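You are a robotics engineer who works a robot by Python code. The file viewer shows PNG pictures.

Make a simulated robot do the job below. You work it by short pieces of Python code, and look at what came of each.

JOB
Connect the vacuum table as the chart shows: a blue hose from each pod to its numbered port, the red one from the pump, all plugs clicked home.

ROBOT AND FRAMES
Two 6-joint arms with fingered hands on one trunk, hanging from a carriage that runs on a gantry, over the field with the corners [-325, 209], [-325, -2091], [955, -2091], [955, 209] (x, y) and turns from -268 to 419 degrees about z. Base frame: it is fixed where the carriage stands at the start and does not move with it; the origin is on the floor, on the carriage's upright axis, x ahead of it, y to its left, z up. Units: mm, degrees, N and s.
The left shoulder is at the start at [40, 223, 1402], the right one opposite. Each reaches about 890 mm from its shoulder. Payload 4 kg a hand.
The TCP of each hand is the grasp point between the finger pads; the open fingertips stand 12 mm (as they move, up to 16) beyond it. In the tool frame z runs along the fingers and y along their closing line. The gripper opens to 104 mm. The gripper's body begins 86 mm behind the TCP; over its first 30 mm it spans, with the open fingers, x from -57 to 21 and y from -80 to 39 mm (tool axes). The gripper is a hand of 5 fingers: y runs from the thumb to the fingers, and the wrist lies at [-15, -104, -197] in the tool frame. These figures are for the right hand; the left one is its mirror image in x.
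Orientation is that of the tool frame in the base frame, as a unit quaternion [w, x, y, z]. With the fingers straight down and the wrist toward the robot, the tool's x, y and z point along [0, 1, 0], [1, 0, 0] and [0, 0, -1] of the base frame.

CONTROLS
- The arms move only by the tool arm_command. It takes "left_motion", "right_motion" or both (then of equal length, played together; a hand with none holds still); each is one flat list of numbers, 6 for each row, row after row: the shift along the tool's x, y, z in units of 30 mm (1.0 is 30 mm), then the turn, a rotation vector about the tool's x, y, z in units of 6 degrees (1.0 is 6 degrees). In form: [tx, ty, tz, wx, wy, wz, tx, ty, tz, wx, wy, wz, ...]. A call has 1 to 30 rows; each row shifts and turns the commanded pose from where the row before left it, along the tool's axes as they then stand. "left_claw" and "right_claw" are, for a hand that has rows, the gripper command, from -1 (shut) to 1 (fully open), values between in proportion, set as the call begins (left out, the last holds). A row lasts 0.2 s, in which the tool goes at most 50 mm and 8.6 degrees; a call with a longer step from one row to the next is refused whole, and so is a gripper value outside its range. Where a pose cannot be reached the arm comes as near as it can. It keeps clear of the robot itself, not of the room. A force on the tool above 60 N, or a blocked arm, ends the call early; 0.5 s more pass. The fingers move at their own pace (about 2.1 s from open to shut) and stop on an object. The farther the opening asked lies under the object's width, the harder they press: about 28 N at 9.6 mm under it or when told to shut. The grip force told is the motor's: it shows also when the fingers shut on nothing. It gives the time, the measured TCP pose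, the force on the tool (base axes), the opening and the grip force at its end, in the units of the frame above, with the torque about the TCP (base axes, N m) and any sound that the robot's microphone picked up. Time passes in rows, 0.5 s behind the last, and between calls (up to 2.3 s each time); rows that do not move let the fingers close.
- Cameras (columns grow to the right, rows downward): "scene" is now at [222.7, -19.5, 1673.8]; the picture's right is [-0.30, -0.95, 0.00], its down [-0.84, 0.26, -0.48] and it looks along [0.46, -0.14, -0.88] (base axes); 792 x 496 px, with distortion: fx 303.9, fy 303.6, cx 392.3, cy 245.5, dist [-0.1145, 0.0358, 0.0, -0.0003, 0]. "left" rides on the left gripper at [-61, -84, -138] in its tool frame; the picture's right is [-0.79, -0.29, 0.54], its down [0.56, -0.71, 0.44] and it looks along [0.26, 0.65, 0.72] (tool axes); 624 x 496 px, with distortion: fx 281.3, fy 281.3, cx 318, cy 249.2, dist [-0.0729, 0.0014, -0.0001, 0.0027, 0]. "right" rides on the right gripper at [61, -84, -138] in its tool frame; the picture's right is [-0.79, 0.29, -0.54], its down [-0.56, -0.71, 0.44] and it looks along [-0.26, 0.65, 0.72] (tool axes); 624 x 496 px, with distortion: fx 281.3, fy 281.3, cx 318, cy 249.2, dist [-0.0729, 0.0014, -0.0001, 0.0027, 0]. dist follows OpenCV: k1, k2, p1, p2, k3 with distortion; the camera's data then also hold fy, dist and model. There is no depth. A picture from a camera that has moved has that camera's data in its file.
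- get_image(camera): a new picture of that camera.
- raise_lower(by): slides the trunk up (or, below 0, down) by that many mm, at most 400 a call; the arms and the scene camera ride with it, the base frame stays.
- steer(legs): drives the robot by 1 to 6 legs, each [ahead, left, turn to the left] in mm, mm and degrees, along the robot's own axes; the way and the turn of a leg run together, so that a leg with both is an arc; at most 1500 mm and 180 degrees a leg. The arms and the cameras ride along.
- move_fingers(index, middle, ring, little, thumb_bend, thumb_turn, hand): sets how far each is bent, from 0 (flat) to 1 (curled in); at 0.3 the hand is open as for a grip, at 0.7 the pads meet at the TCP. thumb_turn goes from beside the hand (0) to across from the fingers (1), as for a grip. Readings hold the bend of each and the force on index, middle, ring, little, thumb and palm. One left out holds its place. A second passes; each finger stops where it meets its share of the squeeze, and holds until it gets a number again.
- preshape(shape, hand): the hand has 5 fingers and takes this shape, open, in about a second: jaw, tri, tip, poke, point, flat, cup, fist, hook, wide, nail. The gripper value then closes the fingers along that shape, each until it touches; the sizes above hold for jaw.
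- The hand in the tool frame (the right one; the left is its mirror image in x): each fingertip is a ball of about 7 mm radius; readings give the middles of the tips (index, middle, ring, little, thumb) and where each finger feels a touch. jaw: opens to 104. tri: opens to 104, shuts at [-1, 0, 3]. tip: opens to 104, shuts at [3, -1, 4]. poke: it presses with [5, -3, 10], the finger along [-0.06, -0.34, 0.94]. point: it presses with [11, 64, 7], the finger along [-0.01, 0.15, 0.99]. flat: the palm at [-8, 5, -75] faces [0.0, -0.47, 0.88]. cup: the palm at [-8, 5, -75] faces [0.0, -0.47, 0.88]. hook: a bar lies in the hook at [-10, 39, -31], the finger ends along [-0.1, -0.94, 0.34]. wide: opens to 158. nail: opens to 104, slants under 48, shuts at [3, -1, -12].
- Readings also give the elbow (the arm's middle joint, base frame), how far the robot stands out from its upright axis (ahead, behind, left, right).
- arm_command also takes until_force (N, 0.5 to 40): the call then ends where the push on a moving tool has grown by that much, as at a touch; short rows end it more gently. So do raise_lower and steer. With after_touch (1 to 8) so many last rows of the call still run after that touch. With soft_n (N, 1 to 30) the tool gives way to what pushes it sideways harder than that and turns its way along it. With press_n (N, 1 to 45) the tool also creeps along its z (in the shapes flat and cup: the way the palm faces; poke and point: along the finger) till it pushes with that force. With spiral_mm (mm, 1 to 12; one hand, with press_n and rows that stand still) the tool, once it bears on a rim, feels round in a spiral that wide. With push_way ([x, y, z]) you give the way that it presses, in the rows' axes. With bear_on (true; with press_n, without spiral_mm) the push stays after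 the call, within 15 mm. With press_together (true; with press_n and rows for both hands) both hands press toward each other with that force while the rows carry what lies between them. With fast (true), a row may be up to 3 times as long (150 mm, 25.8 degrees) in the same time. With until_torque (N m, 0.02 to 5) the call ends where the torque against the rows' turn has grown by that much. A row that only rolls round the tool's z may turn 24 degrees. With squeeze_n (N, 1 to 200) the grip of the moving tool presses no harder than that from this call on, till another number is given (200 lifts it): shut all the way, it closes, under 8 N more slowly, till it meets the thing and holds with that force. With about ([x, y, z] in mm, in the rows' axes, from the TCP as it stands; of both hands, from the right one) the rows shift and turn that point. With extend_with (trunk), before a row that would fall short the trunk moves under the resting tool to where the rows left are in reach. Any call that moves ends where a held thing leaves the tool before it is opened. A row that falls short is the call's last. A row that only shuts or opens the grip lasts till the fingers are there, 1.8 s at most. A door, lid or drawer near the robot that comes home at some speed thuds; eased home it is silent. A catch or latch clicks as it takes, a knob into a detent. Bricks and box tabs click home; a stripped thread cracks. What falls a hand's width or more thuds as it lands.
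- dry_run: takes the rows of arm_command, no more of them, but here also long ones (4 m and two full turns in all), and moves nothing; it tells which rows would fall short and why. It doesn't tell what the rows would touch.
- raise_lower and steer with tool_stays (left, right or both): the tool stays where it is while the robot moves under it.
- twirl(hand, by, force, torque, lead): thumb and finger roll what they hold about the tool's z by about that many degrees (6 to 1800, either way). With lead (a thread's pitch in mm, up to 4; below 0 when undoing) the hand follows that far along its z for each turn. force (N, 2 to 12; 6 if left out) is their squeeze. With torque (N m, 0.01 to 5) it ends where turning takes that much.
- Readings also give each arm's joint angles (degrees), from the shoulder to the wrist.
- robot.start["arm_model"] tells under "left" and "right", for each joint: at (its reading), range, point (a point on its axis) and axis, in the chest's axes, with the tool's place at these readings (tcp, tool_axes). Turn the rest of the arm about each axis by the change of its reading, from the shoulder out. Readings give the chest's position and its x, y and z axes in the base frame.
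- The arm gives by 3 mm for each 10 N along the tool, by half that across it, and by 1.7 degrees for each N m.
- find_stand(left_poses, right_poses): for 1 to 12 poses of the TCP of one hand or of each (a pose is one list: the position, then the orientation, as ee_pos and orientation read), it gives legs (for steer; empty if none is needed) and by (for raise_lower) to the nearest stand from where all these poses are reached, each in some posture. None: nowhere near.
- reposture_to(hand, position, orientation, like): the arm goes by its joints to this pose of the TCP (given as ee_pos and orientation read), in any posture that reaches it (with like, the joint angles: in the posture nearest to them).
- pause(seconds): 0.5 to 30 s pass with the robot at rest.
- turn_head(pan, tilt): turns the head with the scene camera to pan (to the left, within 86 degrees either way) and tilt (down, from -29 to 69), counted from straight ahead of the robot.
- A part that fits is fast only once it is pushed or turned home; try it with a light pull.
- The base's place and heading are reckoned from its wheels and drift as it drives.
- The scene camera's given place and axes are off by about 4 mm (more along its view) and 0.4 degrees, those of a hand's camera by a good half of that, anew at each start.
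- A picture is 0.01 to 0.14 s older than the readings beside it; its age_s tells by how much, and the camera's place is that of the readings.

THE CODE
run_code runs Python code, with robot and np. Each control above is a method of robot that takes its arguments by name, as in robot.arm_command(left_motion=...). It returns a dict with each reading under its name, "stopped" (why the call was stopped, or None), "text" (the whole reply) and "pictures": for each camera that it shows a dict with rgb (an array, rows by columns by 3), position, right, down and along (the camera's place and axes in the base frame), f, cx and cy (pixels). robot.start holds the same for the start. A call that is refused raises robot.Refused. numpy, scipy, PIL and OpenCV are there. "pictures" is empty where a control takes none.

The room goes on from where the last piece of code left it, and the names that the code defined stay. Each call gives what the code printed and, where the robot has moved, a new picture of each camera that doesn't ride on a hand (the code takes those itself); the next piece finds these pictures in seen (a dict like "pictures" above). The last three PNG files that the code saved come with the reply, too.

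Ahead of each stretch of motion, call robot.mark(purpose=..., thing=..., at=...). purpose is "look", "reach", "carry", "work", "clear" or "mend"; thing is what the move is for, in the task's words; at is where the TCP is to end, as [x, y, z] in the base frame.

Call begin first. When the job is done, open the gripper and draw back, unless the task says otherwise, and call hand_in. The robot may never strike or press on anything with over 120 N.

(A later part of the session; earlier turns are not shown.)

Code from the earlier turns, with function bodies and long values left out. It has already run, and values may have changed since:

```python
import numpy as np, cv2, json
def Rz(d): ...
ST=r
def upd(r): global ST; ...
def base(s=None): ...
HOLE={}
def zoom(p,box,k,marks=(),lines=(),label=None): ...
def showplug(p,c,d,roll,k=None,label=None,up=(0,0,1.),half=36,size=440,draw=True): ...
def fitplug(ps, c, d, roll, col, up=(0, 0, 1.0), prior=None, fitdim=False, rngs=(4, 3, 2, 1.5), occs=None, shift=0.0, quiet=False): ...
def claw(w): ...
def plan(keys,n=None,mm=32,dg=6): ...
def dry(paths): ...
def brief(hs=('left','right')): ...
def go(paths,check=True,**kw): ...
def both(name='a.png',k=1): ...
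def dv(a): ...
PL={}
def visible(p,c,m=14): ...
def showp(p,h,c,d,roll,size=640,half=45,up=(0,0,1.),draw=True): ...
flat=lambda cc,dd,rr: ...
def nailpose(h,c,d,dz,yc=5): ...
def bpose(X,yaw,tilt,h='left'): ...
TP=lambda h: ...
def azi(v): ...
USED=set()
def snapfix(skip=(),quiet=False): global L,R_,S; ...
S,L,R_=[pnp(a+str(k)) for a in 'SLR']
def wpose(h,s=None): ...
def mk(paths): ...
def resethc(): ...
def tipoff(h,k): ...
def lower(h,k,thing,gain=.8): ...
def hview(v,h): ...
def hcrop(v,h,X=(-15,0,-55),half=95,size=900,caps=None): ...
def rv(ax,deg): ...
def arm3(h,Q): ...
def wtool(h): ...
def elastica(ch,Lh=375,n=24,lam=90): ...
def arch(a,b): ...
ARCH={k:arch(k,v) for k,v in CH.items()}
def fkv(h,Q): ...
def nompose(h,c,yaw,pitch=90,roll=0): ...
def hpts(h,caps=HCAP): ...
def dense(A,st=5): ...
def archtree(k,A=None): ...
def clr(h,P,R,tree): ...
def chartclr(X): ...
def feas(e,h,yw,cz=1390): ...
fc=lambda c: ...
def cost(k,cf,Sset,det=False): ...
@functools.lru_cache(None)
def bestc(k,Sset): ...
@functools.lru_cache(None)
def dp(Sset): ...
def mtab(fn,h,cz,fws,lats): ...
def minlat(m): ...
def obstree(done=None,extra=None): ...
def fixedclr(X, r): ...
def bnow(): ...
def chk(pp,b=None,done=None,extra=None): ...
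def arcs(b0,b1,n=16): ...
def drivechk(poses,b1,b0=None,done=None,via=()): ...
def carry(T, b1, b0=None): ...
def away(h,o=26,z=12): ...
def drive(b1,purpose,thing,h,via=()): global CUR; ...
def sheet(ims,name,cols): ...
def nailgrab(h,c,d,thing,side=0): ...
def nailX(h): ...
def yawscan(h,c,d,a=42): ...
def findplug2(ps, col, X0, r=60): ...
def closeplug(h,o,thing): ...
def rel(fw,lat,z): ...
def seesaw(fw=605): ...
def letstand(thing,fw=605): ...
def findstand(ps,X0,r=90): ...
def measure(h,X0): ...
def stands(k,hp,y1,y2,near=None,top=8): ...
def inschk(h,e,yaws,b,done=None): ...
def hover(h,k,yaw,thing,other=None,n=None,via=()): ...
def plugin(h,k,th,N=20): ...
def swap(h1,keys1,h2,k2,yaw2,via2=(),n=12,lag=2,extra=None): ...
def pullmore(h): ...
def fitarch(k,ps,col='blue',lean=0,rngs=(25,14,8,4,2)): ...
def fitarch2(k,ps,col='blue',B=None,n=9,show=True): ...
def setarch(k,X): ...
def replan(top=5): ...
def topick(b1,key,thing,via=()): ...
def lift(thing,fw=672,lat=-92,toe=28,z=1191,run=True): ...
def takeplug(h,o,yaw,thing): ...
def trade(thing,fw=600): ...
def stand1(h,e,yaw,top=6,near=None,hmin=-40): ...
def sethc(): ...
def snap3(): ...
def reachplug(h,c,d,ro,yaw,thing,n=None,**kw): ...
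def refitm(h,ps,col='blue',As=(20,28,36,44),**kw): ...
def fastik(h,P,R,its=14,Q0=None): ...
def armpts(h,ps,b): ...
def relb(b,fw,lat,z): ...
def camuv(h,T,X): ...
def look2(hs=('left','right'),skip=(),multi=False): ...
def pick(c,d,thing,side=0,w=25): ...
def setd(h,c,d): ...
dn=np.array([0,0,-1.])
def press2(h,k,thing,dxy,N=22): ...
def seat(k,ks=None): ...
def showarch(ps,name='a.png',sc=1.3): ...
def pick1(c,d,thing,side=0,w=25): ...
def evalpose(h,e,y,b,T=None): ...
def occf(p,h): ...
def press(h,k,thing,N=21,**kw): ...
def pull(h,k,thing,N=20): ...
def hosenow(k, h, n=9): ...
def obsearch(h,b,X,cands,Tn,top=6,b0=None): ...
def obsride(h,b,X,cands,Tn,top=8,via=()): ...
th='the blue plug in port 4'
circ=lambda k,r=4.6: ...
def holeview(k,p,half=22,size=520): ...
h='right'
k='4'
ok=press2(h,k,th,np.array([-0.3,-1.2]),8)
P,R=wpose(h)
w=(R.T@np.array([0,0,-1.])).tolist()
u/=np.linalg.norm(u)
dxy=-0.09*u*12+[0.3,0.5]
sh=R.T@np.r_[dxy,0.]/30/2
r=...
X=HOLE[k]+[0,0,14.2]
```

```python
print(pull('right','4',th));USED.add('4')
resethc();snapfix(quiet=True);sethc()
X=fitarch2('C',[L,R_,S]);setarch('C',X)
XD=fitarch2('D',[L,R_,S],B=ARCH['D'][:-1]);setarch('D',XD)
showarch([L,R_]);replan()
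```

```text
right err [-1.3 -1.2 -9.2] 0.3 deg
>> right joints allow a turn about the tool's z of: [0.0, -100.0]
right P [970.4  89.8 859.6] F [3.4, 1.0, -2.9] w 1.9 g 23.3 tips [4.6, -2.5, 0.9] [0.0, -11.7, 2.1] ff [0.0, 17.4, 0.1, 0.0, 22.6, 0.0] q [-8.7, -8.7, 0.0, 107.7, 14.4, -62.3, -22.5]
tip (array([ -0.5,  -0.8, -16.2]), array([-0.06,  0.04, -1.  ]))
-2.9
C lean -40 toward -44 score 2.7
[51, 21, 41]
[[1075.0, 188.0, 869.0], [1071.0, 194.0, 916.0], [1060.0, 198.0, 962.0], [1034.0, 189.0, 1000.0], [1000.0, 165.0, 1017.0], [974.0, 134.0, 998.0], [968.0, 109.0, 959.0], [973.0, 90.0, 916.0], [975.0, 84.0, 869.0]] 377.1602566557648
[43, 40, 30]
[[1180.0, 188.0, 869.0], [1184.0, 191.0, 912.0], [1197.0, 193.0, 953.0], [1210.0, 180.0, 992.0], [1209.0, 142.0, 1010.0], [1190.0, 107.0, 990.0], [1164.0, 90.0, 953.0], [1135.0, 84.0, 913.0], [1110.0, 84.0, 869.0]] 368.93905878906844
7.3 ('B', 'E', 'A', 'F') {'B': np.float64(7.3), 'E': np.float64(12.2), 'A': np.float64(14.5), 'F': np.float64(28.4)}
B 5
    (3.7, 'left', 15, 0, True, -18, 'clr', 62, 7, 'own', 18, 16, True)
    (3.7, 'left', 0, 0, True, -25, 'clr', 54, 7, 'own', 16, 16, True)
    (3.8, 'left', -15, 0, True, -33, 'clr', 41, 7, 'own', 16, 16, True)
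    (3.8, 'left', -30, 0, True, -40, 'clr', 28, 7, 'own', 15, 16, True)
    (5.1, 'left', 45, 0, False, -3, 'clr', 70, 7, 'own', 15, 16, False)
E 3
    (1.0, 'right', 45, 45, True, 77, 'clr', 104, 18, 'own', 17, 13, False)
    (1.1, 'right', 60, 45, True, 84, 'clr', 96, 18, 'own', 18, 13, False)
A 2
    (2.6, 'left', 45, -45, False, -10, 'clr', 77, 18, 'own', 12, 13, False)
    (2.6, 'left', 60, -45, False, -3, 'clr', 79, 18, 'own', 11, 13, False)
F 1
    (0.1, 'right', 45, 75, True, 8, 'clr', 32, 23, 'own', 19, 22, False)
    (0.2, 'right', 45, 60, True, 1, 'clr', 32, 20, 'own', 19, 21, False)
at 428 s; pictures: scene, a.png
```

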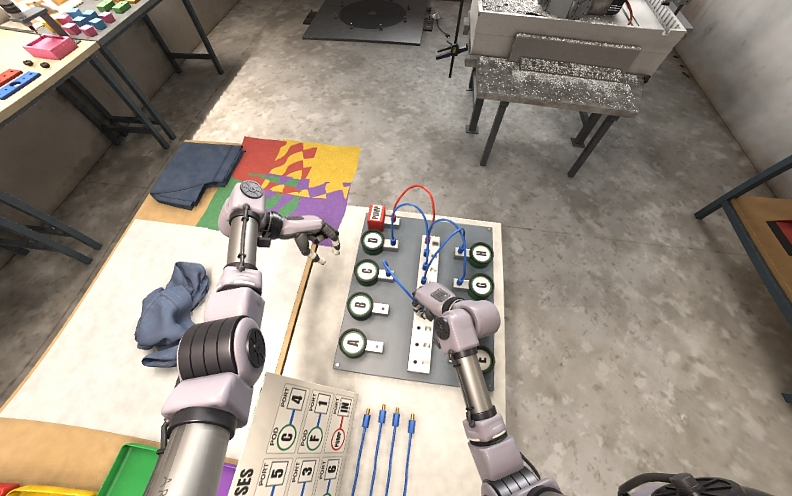

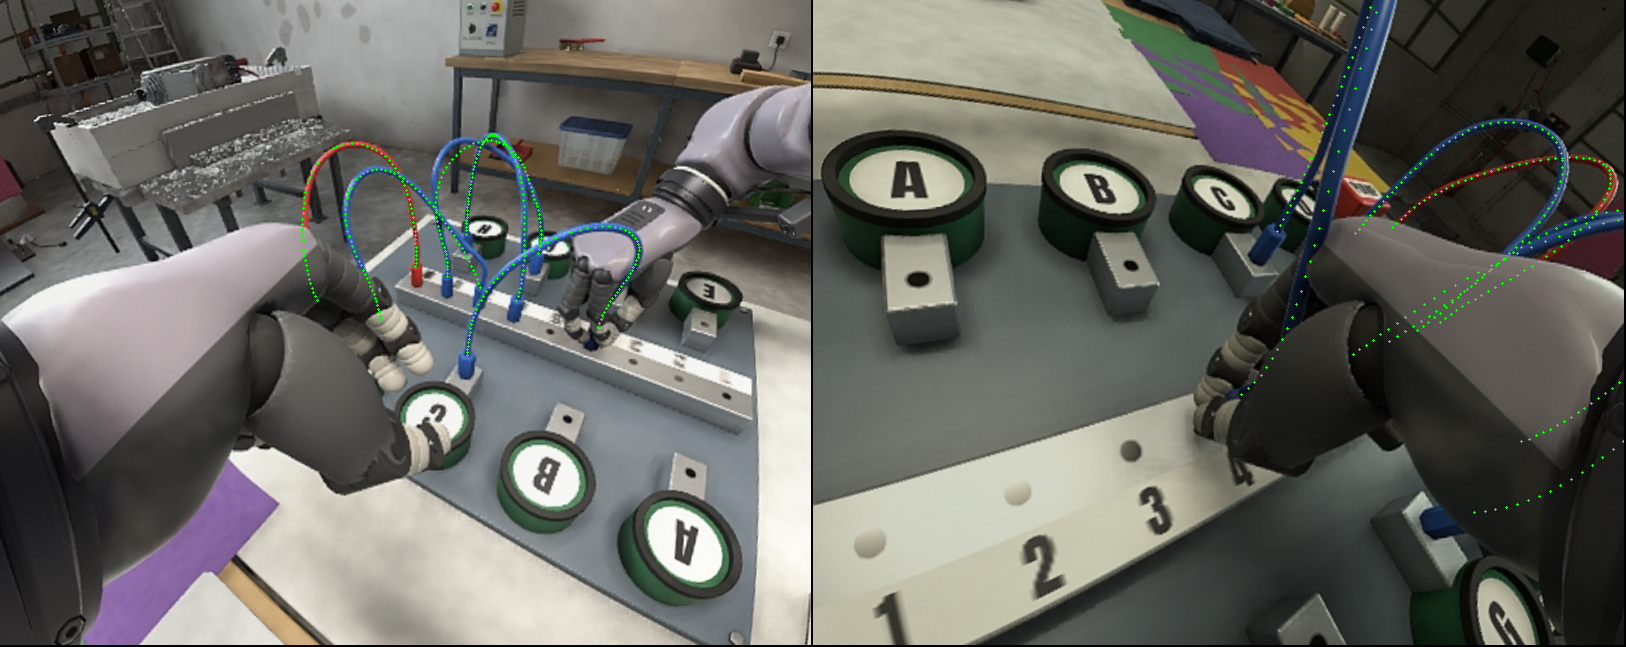

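```python
TH='blue hose for pod B';key='b4N';c,d=PL[key][:2];b1=(530,-562,90,1390)
kR=[away('right',30,14),nompose('right',(985,30,915),38,80),bpose(rel(385,235,945),base()[2]+8,36,'right')]
TLp=carry(nailpose('left',c,d,150),b1)
a=plan({'right':kR,'left':[TLp]});pp={h:[wpose(h)]*2+a[h] for h in a};chk(pp);print(TLp[0],kR[-1][0],dry(pp))
for via in ([(500,-300,35)],[(520,-380,45)],[(560,-380,40)]):
    print(via);drivechk({h:pp[h][-1] for h in pp},b1,via=via)
chk({'left':[nailpose('left',c,d,z) for z in(130,60,0)]},b1)
```

```text
right marg [2, 2, 3, 5, 6, 9, 12, 16, 20, 24, 28, 31, 34, 37, 39, 41] J4min 107 J6 -66 -58
   hoses [-4, -4, -6, -4, 2, 6, 11, 16, 23, 31, 36, 42, 51, 59, 67, 72] 
   fixed [98, 98, 99, 97, 93, 91, 89, 87, 86, 86, 86, 86, 88, 90, 91, 91]
left marg [15, 15, 16, 16, 16, 15, 15, 14, 14, 13, 12, 12, 11, 11, 11, 11] J4min 22 J6 -92 -66
   hoses [110, 110, 118, 129, 143, 160, 180, 202, 225, 247, 263, 263, 264, 265, 266, 267] 
   fixed [124, 124, 89, 67, 47, 32, 18, 8, 1, -3, -7, -13, -17, -21, -24, -27]
   hands [204, 204, 214, 228, 247, 270, 296, 324, 336, 336, 336, 336, 336, 336, 336, 336]
[983.24 550.19 945.5 ] [962.28  -0.06 949.24] (True, ['every row is in reach'])
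[(500, -300, 35)]
drive x max 530 y max 50
right drive hoses [72, 76, 82, 91, 102, 116, 131, 147, 163, 180, 198, 215, 233, 251, 251, 241, 231, 225, 221, 220, 220, 216, 216, 219, 224, 233, 244, 256] 
   fixed [91, 83, 80, 79, 79, 79, 80, 83, 91, 102, 116, 130, 145, 161, 161, 152, 144, 136, 128, 119, 111, 104, 100, 98, 99, 102, 103, 103]
left drive hoses [267, 250, 234, 219, 204, 190, 177, 165, 154, 144, 136, 130, 127, 125, 125, 163, 202, 242, 281, 320, 359, 398, 436, 474, 511, 547, 583, 618] 
   fixed [-27, -19, -1, 14, 35, 57, 71, 66, 66, 71, 75, 81, 81, 80, 80, 43, -1, -3, 0, 7, 18, 32, 49, 69, 92, 117, 147, 183]
[(520, -380, 45)]
drive x max 530 y max 50
right drive hoses [72, 77, 83, 92, 103, 116, 130, 145, 161, 177, 194, 210, 228, 245, 245, 235, 227, 222, 219, 220, 215, 213, 214, 218, 224, 233, 244, 256] 
   fixed [91, 83, 80, 79, 79, 79, 80, 83, 91, 102, 116, 130, 146, 162, 162, 153, 144, 136, 130, 122, 113, 106, 102, 100, 100, 103, 103, 103]
left drive hoses [267, 252, 239, 226, 214, 204, 195, 187, 181, 177, 175, 175, 177, 182, 182, 216, 250, 284, 319, 353, 388, 422, 456, 489, 522, 554, 586, 618] 
   fixed [-27, -17, 2, 24, 49, 54, 44, 35, 26, 28, 30, 25, 23, 29, 29, 23, 22, 25, 31, 38, 48, 60, 75, 91, 110, 130, 154, 183]
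[(560, -380, 40)]
drive x max 560 y max 50
right drive hoses [72, 74, 79, 88, 101, 117, 134, 153, 171, 190, 210, 230, 251, 272, 272, 256, 242, 229, 220, 214, 213, 210, 208, 210, 216, 227, 240, 256] 
   fixed [91, 83, 79, 79, 79, 79, 83, 93, 107, 121, 138, 157, 178, 199, 199, 181, 166, 154, 142, 132, 126, 117, 107, 101, 99, 101, 103, 103]
left drive hoses [267, 247, 227, 209, 191, 174, 157, 143, 130, 119, 111, 107, 106, 97, 97, 141, 181, 221, 261, 301, 342, 383, 423, 463, 503, 542, 580, 618] 
   fixed [-27, -16, 4, 28, 54, 77, 73, 75, 83, 90, 82, 81, 80, 80, 80, 72, 39, 33, 35, 39, 46, 57, 70, 86, 105, 126, 152, 183]
left marg [11, 11, 13] J4min 40 J6 -62 -34
   hoses [615, 608, 607] 
   fixed [174, 142, 120]
at 428 s; pictures: scene
```

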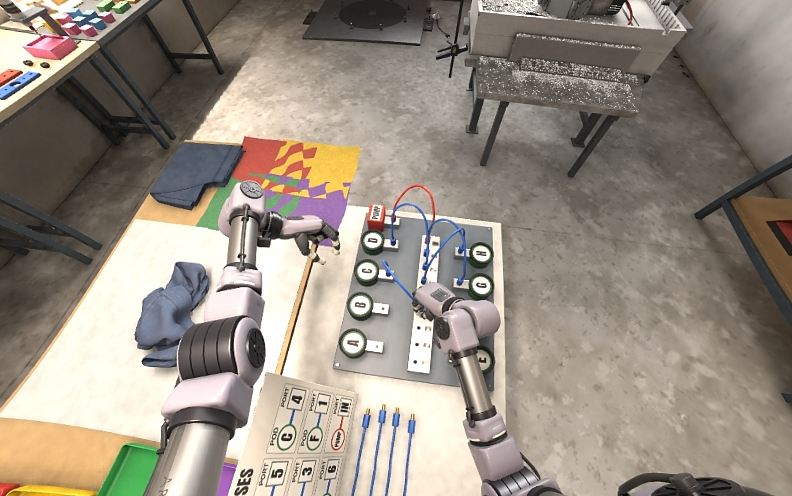

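```python
for nm,TLp in (('high',carry(nailpose('left',c+[50,-15,0],d,330),b1)),('mid',carry(nailpose('left',c+[110,-40,0],d,290),b1)),('stay',wpose('left'))):
    a=plan({'right':kR,'left':[TLp]});pp={h:[wpose(h)]*2+a[h] for h in a};print(nm,TLp[0]);chk({'left':pp['left']})
    for via in ([],[(520,-330,50)]):
        print(via);drivechk({h:pp[h][-1] for h in pp},b1,via=via)
```

```text
high [ 990.74  498.53 1125.5 ]
left marg [15, 15, 15, 16, 15, 14, 13, 12, 11, 10, 8, 7, 7, 6, 6, 5] J4min 22 J6 -96 -88
   hoses [110, 110, 117, 127, 140, 155, 173, 192, 212, 232, 253, 269, 267, 265, 263, 261] 
   fixed [124, 124, 85, 60, 41, 31, 24, 21, 21, 23, 26, 31, 35, 39, 42, 44]
[]
drive x max 530 y max 50
right drive hoses [72, 79, 89, 102, 113, 127, 144, 162, 182, 196, 210, 225, 240, 256] 
   fixed [91, 91, 92, 89, 84, 81, 79, 79, 80, 81, 86, 94, 98, 103]
left drive hoses [261, 286, 312, 340, 368, 398, 428, 455, 482, 511, 540, 569, 598, 628] 
   fixed [44, 69, 89, 108, 87, 69, 56, 53, 65, 95, 132, 178, 226, 277]
[(520, -330, 50)]
drive x max 530 y max 50
right drive hoses [72, 77, 81, 86, 92, 99, 106, 114, 122, 131, 140, 149, 159, 168, 168, 170, 174, 179, 180, 183, 187, 193, 201, 210, 220, 231, 243, 256] 
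   fixed [91, 86, 82, 80, 79, 79, 79, 79, 79, 80, 82, 86, 92, 99, 99, 97, 97, 98, 93, 89, 87, 87, 87, 90, 94, 100, 101, 103]
left drive hoses [261, 261, 262, 264, 267, 271, 275, 271, 267, 264, 261, 260, 259, 260, 260, 288, 317, 347, 377, 407, 437, 467, 497, 526, 552, 577, 602, 628] 
   fixed [44, 65, 82, 98, 113, 129, 131, 113, 98, 88, 81, 78, 82, 92, 92, 95, 100, 107, 116, 127, 140, 155, 171, 189, 209, 230, 253, 277]
mid [ 993.4   433.58 1085.5 ]
left marg [15, 15, 15, 15, 13, 11, 10, 7, 5, 3, 0, -2, -4, -6, -7, -8] J4min 22 J6 -95 -87
   hoses [110, 110, 115, 121, 129, 139, 150, 162, 175, 189, 202, 214, 225, 228, 225, 223] 
   fixed [124, 124, 84, 60, 45, 35, 32, 33, 37, 45, 53, 63, 72, 81, 88, 92]
[]
drive x max 530 y max 50
right drive hoses [72, 79, 89, 102, 113, 127, 144, 162, 182, 196, 210, 225, 240, 256] 
   fixed [91, 91, 92, 89, 84, 81, 79, 79, 80, 81, 86, 94, 98, 103]
left drive hoses [223, 249, 271, 290, 313, 337, 364, 391, 419, 448, 478, 507, 536, 565] 
   fixed [92, 108, 117, 67, 19, 13, 20, 43, 73, 108, 147, 189, 233, 280]
[(520, -330, 50)]
drive x max 530 y max 50
right drive hoses [72, 77, 81, 86, 92, 99, 106, 114, 122, 131, 140, 149, 159, 168, 168, 170, 174, 179, 180, 183, 187, 193, 201, 210, 220, 231, 243, 256] 
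   fixed [91, 86, 82, 80, 79, 79, 79, 79, 79, 80, 82, 86, 92, 99, 99, 97, 97, 98, 93, 89, 87, 87, 87, 90, 94, 100, 101, 103]
left drive hoses [223, 225, 229, 222, 215, 209, 204, 200, 196, 194, 192, 192, 193, 195, 195, 224, 254, 284, 314, 344, 374, 404, 434, 464, 492, 516, 541, 565] 
   fixed [92, 106, 122, 139, 153, 142, 128, 115, 106, 98, 96, 99, 109, 122, 122, 121, 125, 131, 139, 149, 160, 172, 187, 202, 220, 239, 259, 280]
stay [1039.35  329.99  997.06]
left marg [15, 15, 15, 15, 15, 15, 15, 15, 15] J4min 22 J6 -88 -88
   hoses [110, 110, 110, 110, 110, 110, 110, 110, 110] 
   fixed [124, 124, 124, 124, 124, 124, 124, 124, 124]
[]
drive x max 530 y max 50
right drive hoses [72, 79, 89, 102, 113, 127, 144, 162, 182, 196, 210, 225, 240, 256] 
   fixed [91, 91, 92, 89, 84, 81, 79, 79, 80, 81, 86, 94, 98, 103]
left drive hoses [110, 119, 136, 155, 177, 201, 228, 256, 285, 315, 346, 377, 409, 440] 
   fixed [124, 98, 90, 81, 49, 6, -9, 9, 34, 59, 93, 126, 161, 200]
[(520, -330, 50)]
drive x max 530 y max 50
right drive hoses [72, 77, 81, 86, 92, 99, 106, 114, 122, 131, 140, 149, 159, 168, 168, 170, 174, 179, 180, 183, 187, 193, 201, 210, 220, 231, 243, 256] 
   fixed [91, 86, 82, 80, 79, 79, 79, 79, 79, 80, 82, 86, 92, 99, 99, 97, 97, 98, 93, 89, 87, 87, 87, 90, 94, 100, 101, 103]
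left drive hoses [110, 100, 90, 82, 75, 69, 64, 59, 55, 52, 51, 49, 49, 52, 52, 82, 112, 143, 173, 203, 234, 264, 294, 324, 353, 383, 411, 440] 
   fixed [124, 113, 103, 97, 97, 101, 109, 121, 107, 93, 82, 75, 72, 75, 75, 67, 70, 75, 82, 92, 103, 116, 131, 143, 155, 169, 184, 200]
at 428 s; pictures: none, as the robot has not moved
```

```python
a=plan({'right':kR},n=8);pp={'right':[wpose('right')]*3+a['right']};chk(pp)
robot.mark(purpose='clear',thing='blue plug in port 4',at=pp['right'][-1][0].round(0).tolist())
r=go(pp,right_claw=claw(27),squeeze_n=200)
if r:
    resethc();snapfix(quiet=True);sethc();X=fitarch2('C',[L,R_,S],B=ARCH['C'][:-1]);setarch('C',X);showarch([L,R_],'b.png')
    XX=HOLE['4']+[0,0,14.2];sheet([showplug(p,XX,dn,0,up=(1,0,0),size=400,half=30) for p in (L,R_,S) if visible(p,XX,5)],'a.png',3)
    drivechk({h:wpose(h) for h in('left','right')},b1,via=[(520,-330,50)])
```

```text
right marg [2, 2, 2, 4, 7, 13, 20, 27, 33, 37, 41] J4min 107 J6 -66 -58
   hoses [-4, -4, -4, -5, 4, 12, 23, 36, 46, 61, 72] 
   fixed [98, 98, 98, 98, 92, 88, 86, 86, 87, 90, 91]
right err [0.  0.3 0.7] 0.3 deg
>> right joints allow a turn about the tool's z of: [80.0, -110.0]
right P [962.3   0.2 950. ] F [-0.1, 0.5, -0.3] w 27.7 g 0.2 tips [6.7, 21.0, 4.0] [0.0, -22.3, 2.8] ff [0.0, 0.1, 0.0, 0.0, 0.0, 0.1] q [-17.3, 30.3, 0.0, 122.0, 56.5, -58.2, 14.3]
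[54, 63, 45]
[[1075.0, 188.0, 869.0], [1072.0, 193.0, 916.0], [1060.0, 197.0, 961.0], [1036.0, 188.0, 999.0], [1003.0, 164.0, 1018.0], [977.0, 133.0, 999.0], [969.0, 108.0, 960.0], [973.0, 88.0, 917.0], [975.0, 84.0, 869.0]] 376.87933032996034
drive x max 530 y max 50
left drive hoses [112, 101, 92, 83, 77, 71, 66, 61, 57, 55, 54, 53, 53, 55, 55, 85, 115, 145, 176, 206, 236, 266, 296, 325, 355, 384, 413, 441] 
   fixed [122, 111, 101, 95, 95, 99, 108, 120, 106, 92, 81, 74, 72, 75, 75, 67, 70, 75, 82, 92, 103, 116, 131, 143, 155, 169, 184, 200]
right drive hoses [70, 77, 81, 86, 92, 99, 106, 114, 122, 131, 140, 149, 158, 168, 168, 170, 173, 179, 180, 182, 187, 193, 200, 209, 220, 231, 243, 253] 
   fixed [92, 86, 82, 80, 80, 80, 80, 80, 80, 80, 83, 87, 92, 99, 99, 98, 97, 99, 94, 90, 88, 87, 88, 90, 94, 100, 102, 104]
at 431 s; pictures: scene, b.png, a.png
```

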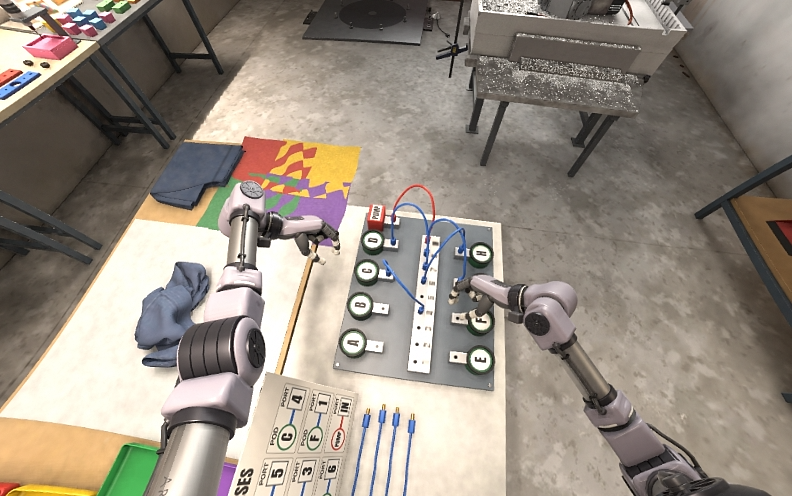

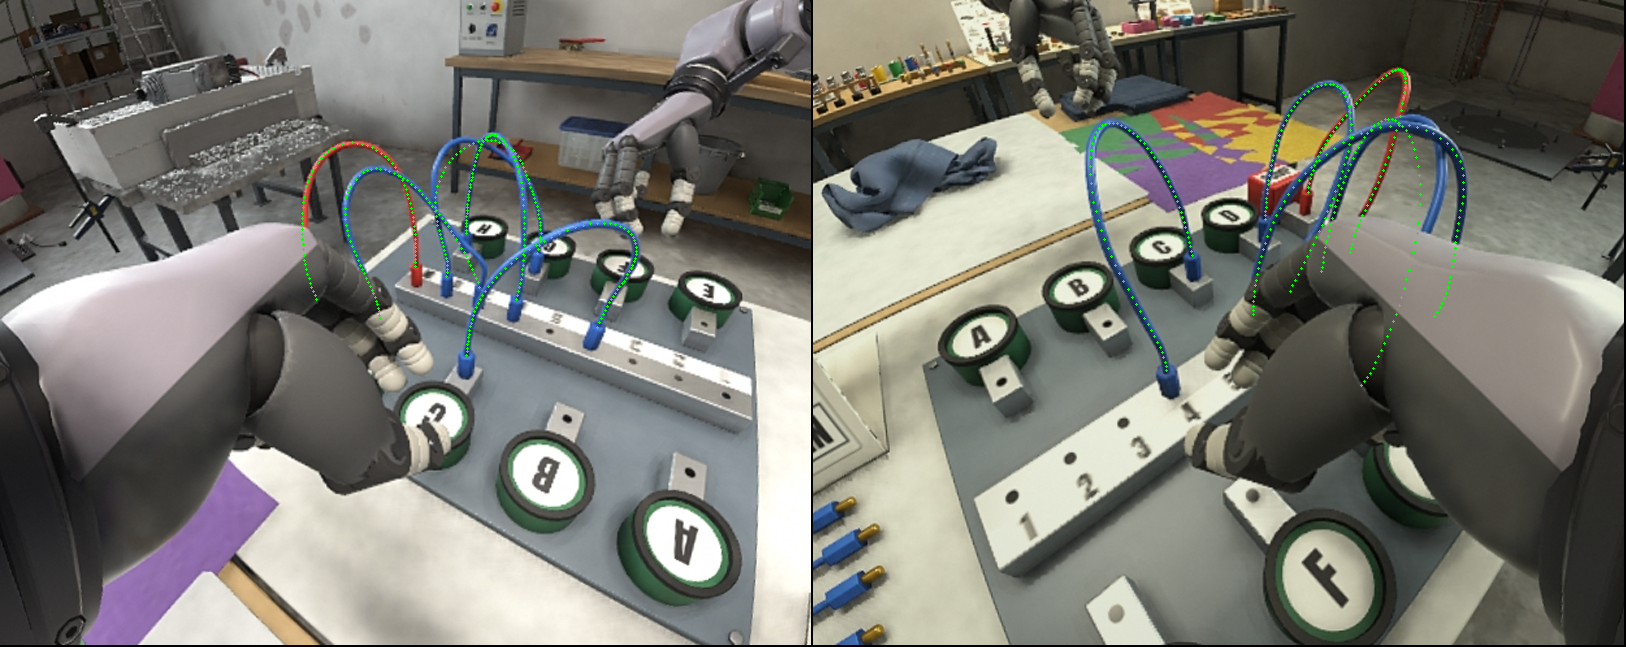

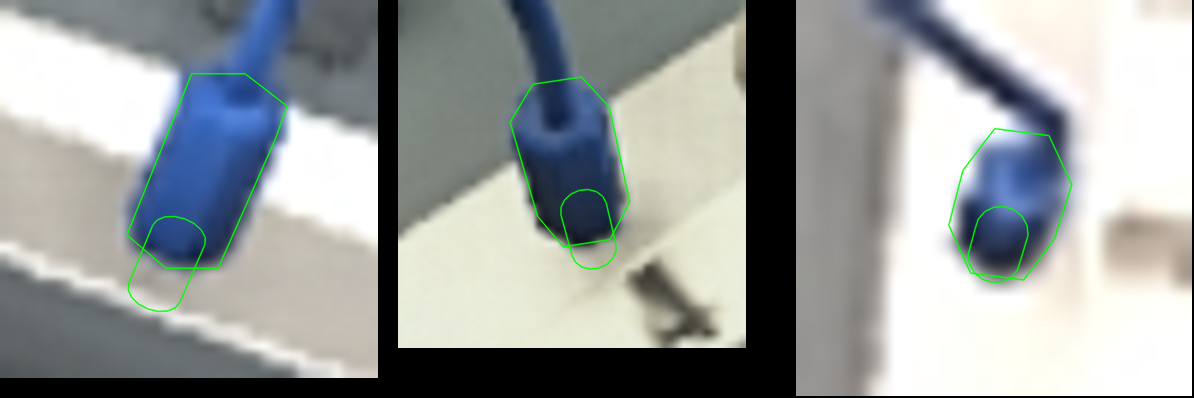

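```python
try:
    XH=fitarch2('H',[L,R_,S],B=ARCH['H'][:-1]);setarch('H',XH)
except Exception as e: print(e)
r=drive(b1,'reach',TH,'left',[(520,-330,50)]);print(r['stopped']);upd(robot.preshape(shape='nail',hand='left'));snapfix();snap3()
ps=[p for p in (L,R_,S) if visible(p,PL[key][0],10)];print(len(ps))
c,d,ro=fitplug(ps,PL[key][0],PL[key][1],0,'blue',prior=flat,rngs=(4,3,2,1.5),shift=1.0);print(PL[key])
sheet([showplug(p,c,d,ro,size=400) for p in ps],'a.png',3);both('b.png',1.1)
```

```text
[54, 41, 34]
[[1180.0, -20.0, 869.0], [1178.0, -15.0, 916.0], [1170.0, -6.0, 962.0], [1155.0, 6.0, 1004.0], [1124.0, 34.0, 1021.0], [1093.0, 60.0, 1002.0], [1074.0, 76.0, 963.0], [1066.0, 83.0, 916.0], [1065.0, 84.0, 869.0]] 375.9042602064824
[ 532.3 -563.5   90.9 1390.7]
None
S150 n [-0.01  0.1   0.04 -0.03  0.01  0.01] {'1': 0.1, '2': 0.0, '3': 0.1, '5': 0.0, 'A': 0.0, 'B': 0.0, 'E': 0.1, 'F': 0.0}
L150 n [-0.13 -0.03 -0.08 -0.01 -0.08 -0.05] {'1': 0.1, '2': 0.1, '3': 0.2, 'A': 0.1, 'E': 0.0}
R150 no holes
2
c [279.83  73.61 807.06] d [-1.    0.02 -0.  ] roll -1 n [18, 14] sd [2.9 2.2 0.7 1.5 0.6 2.4] rms 0.41 [-0.3  0.3  0.1 -0.5]
[array([279.91,  74.48, 807.1 ]), array([-1.,  0.,  0.]), 0.0, 'blue']
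at 439 s; pictures: scene, a.png, b.png
```

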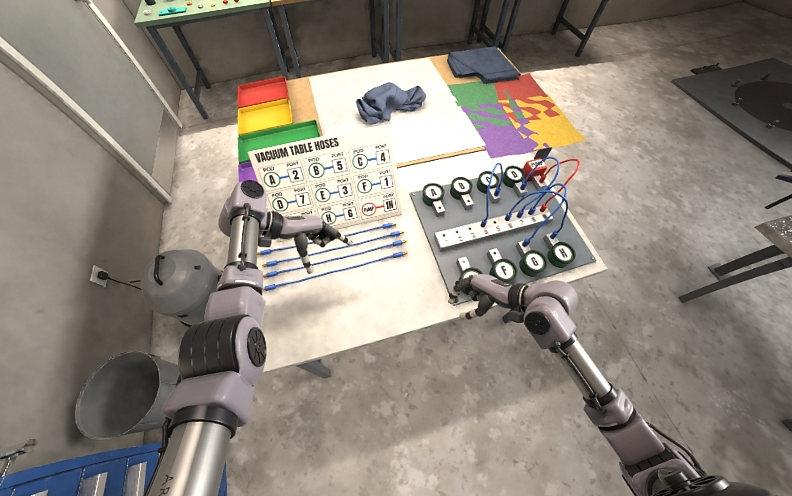

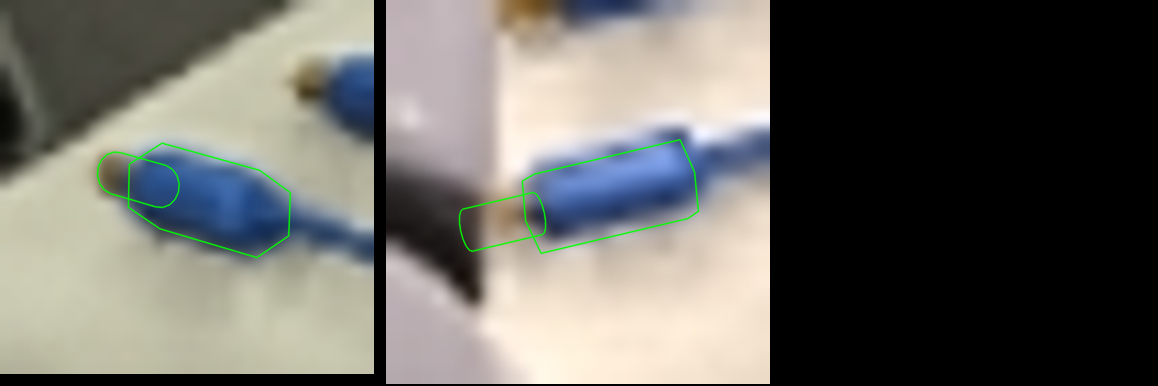

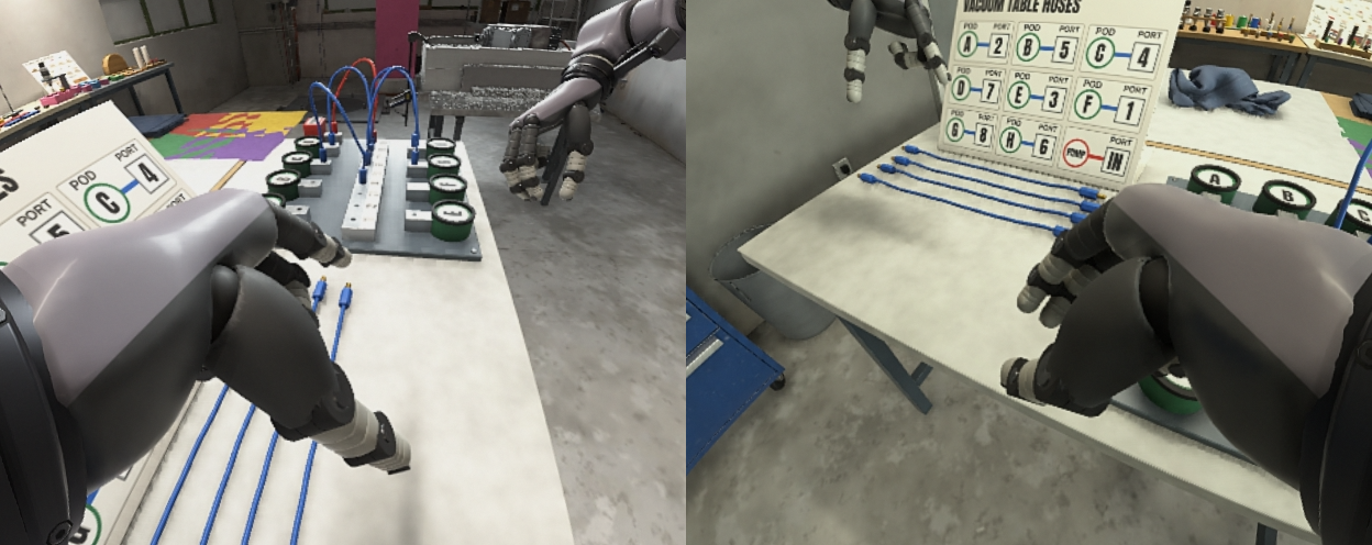

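```python
def pick1(c,d,thing,side=0,w=25,via=(),right=None):
    T=nailpose('left',c,d,22);T=(T[0]+dv(azi(d)-90)*side*.3,T[1]);ks={'left':list(via)+[T]}
    if right: ks['right']=right
    pp=plan(ks)
    if len(pp['left'])<7: pp=plan(ks,n=7)
    chk(pp);robot.mark(purpose='reach',thing=thing,at=nailpose('left',c,d,0)[0].round(0).tolist())
    if not go(pp,left_claw=claw(w)): return None
    snap3();c2,d2,ro=fitplug([L],c,d,0,'blue',prior=flat,rngs=(5,4,3,2,1.5),occs=[occf(L,'left')]);im=showp(L,'left',c2,d2,ro,size=560)
    sheet([im,zoom(L,(215,205,415,405),3),showp(R_,'left',c2,d2,ro,size=560,half=70)],'a.png',3)
    P,R=wpose('left');print('tips rel plug',[(P+R@np.array(t)-c2).round(1) for t in np.array(ST['left_fingertips'])[[0,4]]])
    return c2,d2,ro
v=nailpose('left',c+[22,-6,0],d,75);v=(v[0],Rz(-10)@v[1])
o=pick1(c,d,TH,side=-5,w=24,via=[v],right=[bpose(rel(510,125,915),96,38,'right')])
```

```text
left marg [16, 17, 17, 16, 16, 16, 15, 14, 12, 11, 10, 11, 12, 12] J4min 37 J6 -93 -40
   hoses [461, 475, 492, 512, 533, 555, 576, 597, 616, 612, 607, 608, 608, 609] 
   fixed [203, 203, 202, 200, 197, 192, 186, 175, 164, 155, 149, 140, 132, 128]
right marg [39, 37, 34, 31, 28, 25, 22, 19, 17, 15, 13, 11, 10, 10] J4min 99 J6 -69 -59
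   hoses [252, 249, 246, 243, 240, 238, 236, 236, 237, 238, 240, 242, 244, 245] 
   fixed [101, 99, 97, 96, 95, 95, 97, 101, 107, 113, 119, 124, 128, 132]
   hands [300, 306, 314, 321, 329, 336, 336, 336, 323, 305, 289, 281, 274, 270]
left err [ 0.7 -1.1  1.3] 0.2 deg
right err [ 1.5 -1.6  0.1] 0.3 deg
>> left joints allow a turn about the tool's z of: [40.0, -50.0]
>> right joints allow a turn about the tool's z of: [30.0, -110.0]
left P [276.5  72.  818.8] F [0.9, -0.5, 0.2] w 24.2 g 0.0 tips [-8.2, 18.0, -12.1] [-0.9, -19.7, -13.1] ff [0.0, 0.0, 0.1, 0.0, 0.1, 0.0] q [29.9, -2.9, 0.0, 47.9, -7.2, -41.1, 7.3]
right P [651.4 -52.3 919.3] F [-0.2, 0.5, -1.0] w 27.7 g 0.1 tips [6.7, 21.0, 4.0] [0.0, -22.3, 2.8] ff [0.0, 0.0, 0.0, 0.1, 0.0, 0.1] q [5.9, -0.8, 0.0, 98.9, 35.4, -68.0, 5.2]
c [281.48  73.28 808.86] d [-1.    0.02 -0.  ] roll 1 n [49] sd [0.3 0.4 0.6 0.5 0.6 2.1] rms 0.77 
tips rel plug [array([ 1.2, 17.2, 22.9]), array([ -3.6, -20.9,  24. ])]
at 443 s; pictures: scene, a.png
```

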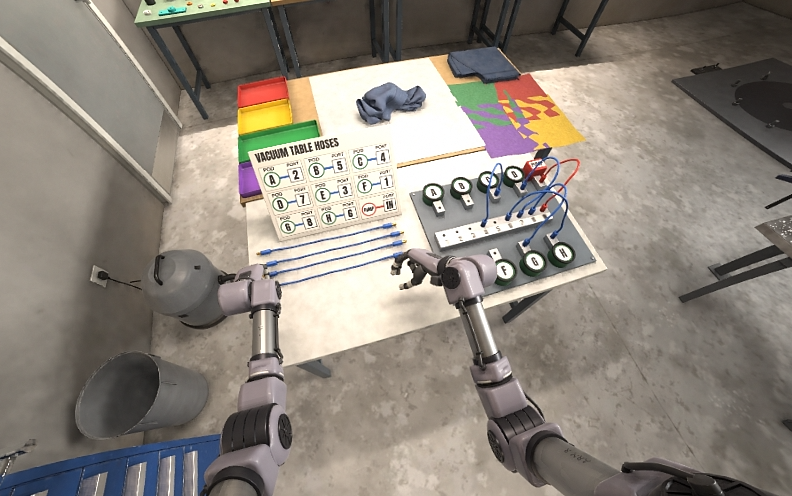

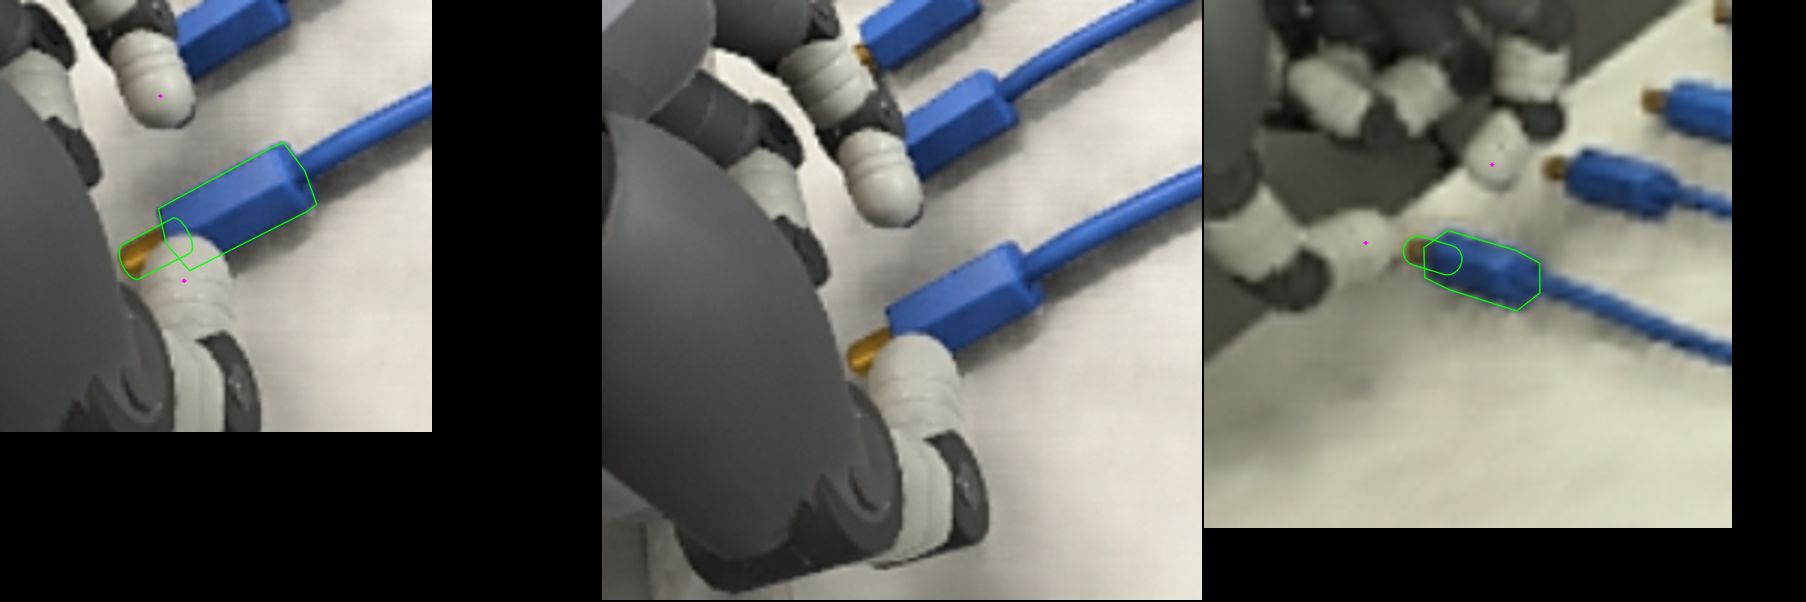

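```python
c2,d2,ro2=o
ok=nailgrab('left',c2,d2,TH,-5);snap3();print(ok,ST['left_fingertips'],ST['left_finger forces'])
sheet([zoom(L,(215,205,415,405),3),showp(R_,'left',c2,d2,ro2,size=560,half=55,draw=False)],'a.png',2)
```

```text
left err [-0.7  1.8  0.2] 0.3 deg
>> left joints allow a turn about the tool's z of: [40.0, -50.0]
left P [276.7  71.  799.7] F [-0.5, 0.0, 0.1] w 24.2 g 0.0 tips [-8.2, 18.0, -12.1] [-0.9, -19.7, -13.1] ff [0.1, 0.0, 0.0, 0.1, 0.0, 0.0] q [31.3, -2.9, 0.0, 41.2, -8.1, -35.9, 8.5]
left P [276.   69.4 795.4] F [0.0, -0.6, 0.0] w 24.2 g 0.0 tips [-8.2, 18.0, -12.1] [-0.9, -19.7, -13.1] ff [0.0, 0.0, 0.0, 0.0, 0.0, 0.0] q [31.7, -2.9, 0.0, 39.7, -8.3, -34.8, 8.7]
None
left P [275.2  71.2 793.6] F [1.2, -0.4, 3.5] w 12.7 g 6.7 tips [-6.7, 11.3, -11.5] [0.0, -15.6, -14.3] ff [5.6, 0.1, 0.0, 0.1, 7.5, 0.1] q [32.1, -2.9, 0.0, 38.7, -8.4, -34.2, 8.9]
[[-5.7, 6.9, -14.0], None, None, None, [-2.1, -9.9, -11.4]] 446.6
True [[-6.7, 11.3, -11.5], [10.2, -2.0, -57.6], [27.4, -5.4, -66.0], [42.2, -7.6, -70.0], [0.0, -15.6, -14.3]] [5.6, 0.1, 0.0, 0.1, 7.5, 0.1]
at 447 s; pictures: scene, a.png
```

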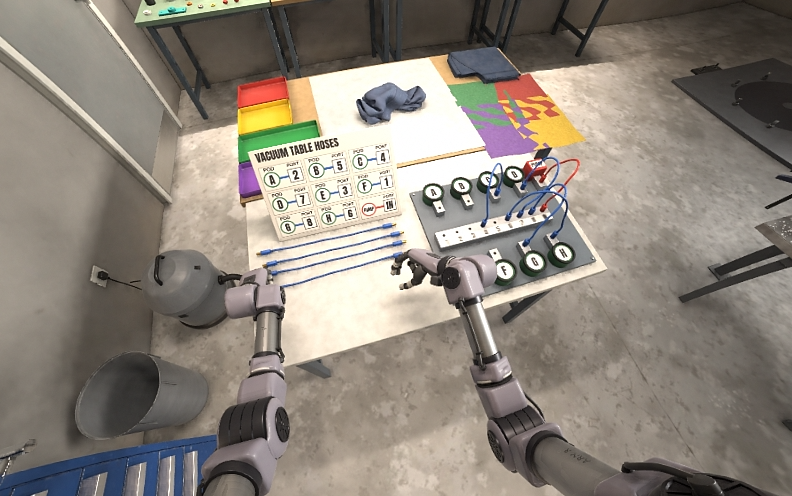

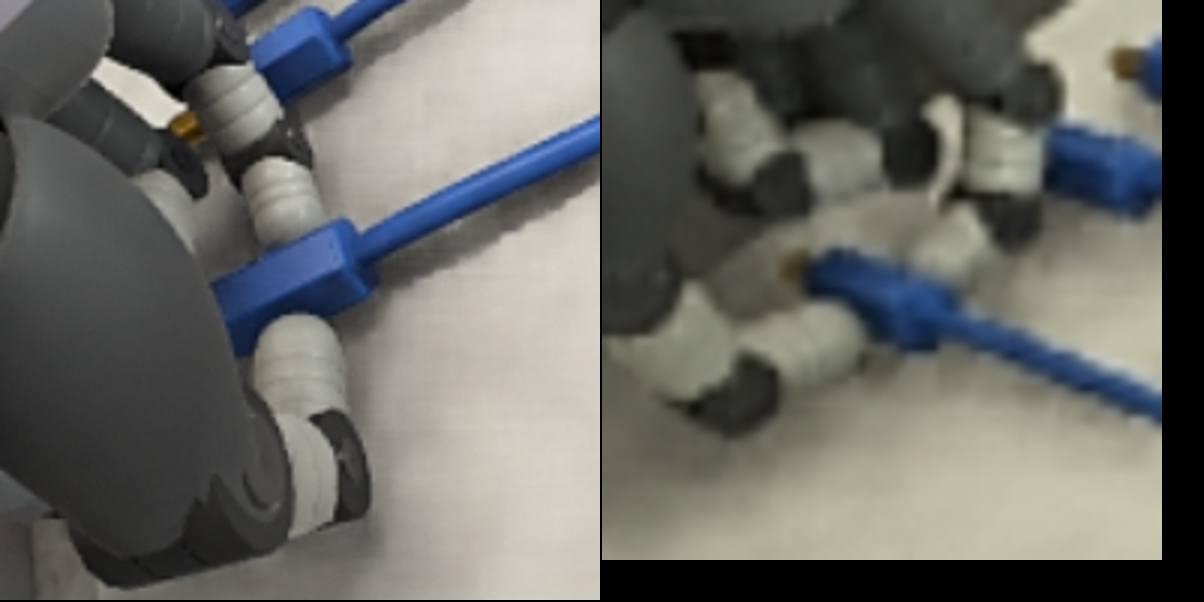

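```python
o=lift(TH,fw=672)
```

```text
left marg [13, 12, 12, 11, 11, 10, 10, 9, 9, 9, 9, 8, 8, 8, 7, 7, 7, 6, 6, 5, 5, 5, 4, 4, 4, 3] J4min 41 J6 -93 -36
   hoses [609, 609, 608, 607, 605, 602, 599, 598, 598, 597, 597, 596, 596, 597, 596, 589, 583, 577, 572, 568, 564, 561, 558, 556, 554, 553] 
   fixed [124, 127, 130, 133, 138, 142, 147, 152, 159, 164, 170, 177, 184, 191, 199, 206, 213, 220, 226, 232, 238, 243, 248, 252, 256, 258]
right marg [10, 10, 10, 10, 10, 10, 10, 10, 10, 10, 10, 10, 10, 10, 10, 10, 10, 9, 9, 8, 8, 8, 8, 8, 9, 9] J4min 65 J6 -68 -61
   hoses [245, 245, 245, 245, 245, 245, 245, 245, 245, 245, 245, 245, 245, 245, 245, 245, 245, 246, 247, 241, 233, 226, 221, 217, 215, 213] 
   fixed [133, 133, 133, 133, 133, 133, 133, 133, 133, 133, 133, 133, 133, 133, 133, 133, 136, 141, 144, 145, 145, 147, 145, 141, 137, 135]
   hands [268, 269, 269, 269, 268, 268, 268, 272, 276, 279, 275, 271, 267, 263, 259, 255, 250, 247, 244, 243, 237, 230, 223, 217, 213, 210]
left err [ 2.  -1.  -0.9] 0.5 deg
right err [-1.   1.   1.1] 0.5 deg
>> left joints allow a turn about the tool's z of: [70.0, -10.0]
>> right joints allow a turn about the tool's z of: [100.0, -30.0]
left P [ 427.4  109.5 1177.5] F [-0.3, -0.4, -1.5] w 9.5 g 10.9 tips [-7.1, 9.6, -11.7] [-0.1, -14.4, -12.4] ff [9.2, 0.0, 0.0, 0.0, 9.1, 0.1] q [50.9, -19.0, 0.0, 78.0, -6.0, -92.8, -20.6]
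right P [590.6  26.7 877.2] F [-0.4, -0.4, 0.3] w 32.9 g 0.1 tips [7.9, 24.9, 3.9] [-1.3, -25.1, 3.8] ff [0.1, 0.1, 0.0, 0.0, 0.0, 0.0] q [24.9, -4.5, 0.0, 65.2, 41.1, -61.4, -9.9]
[[-6.1, 6.2, -12.9], None, None, None, [-1.2, -9.4, -11.6]]
[536.65  29.29 832.  ] 0.7750531257360964
  roll0 0 -> -10 [537.   28.8 830. ] [ 0.06 -0.   -1.  ] 63.6
  roll0 20 -> 9 [536.8  28.9 830. ] [ 0.08 -0.01 -1.  ] 46.2
  roll0 40 -> 50 [536.9  28.8 829.9] [ 0.06 -0.   -1.  ] 63.9
tip [538.67  28.75 802.16] lean 3.5935243905314302
flats [-50, -110, -170, 130, 70, 10]
[(90, -2, 61, 819), (96, 0, 58, 819), (102, 2, 53, 819), (108, 5, 47, 819), (114, 8, 38, 818)]
at 453 s; pictures: scene, b.png, a.png
```

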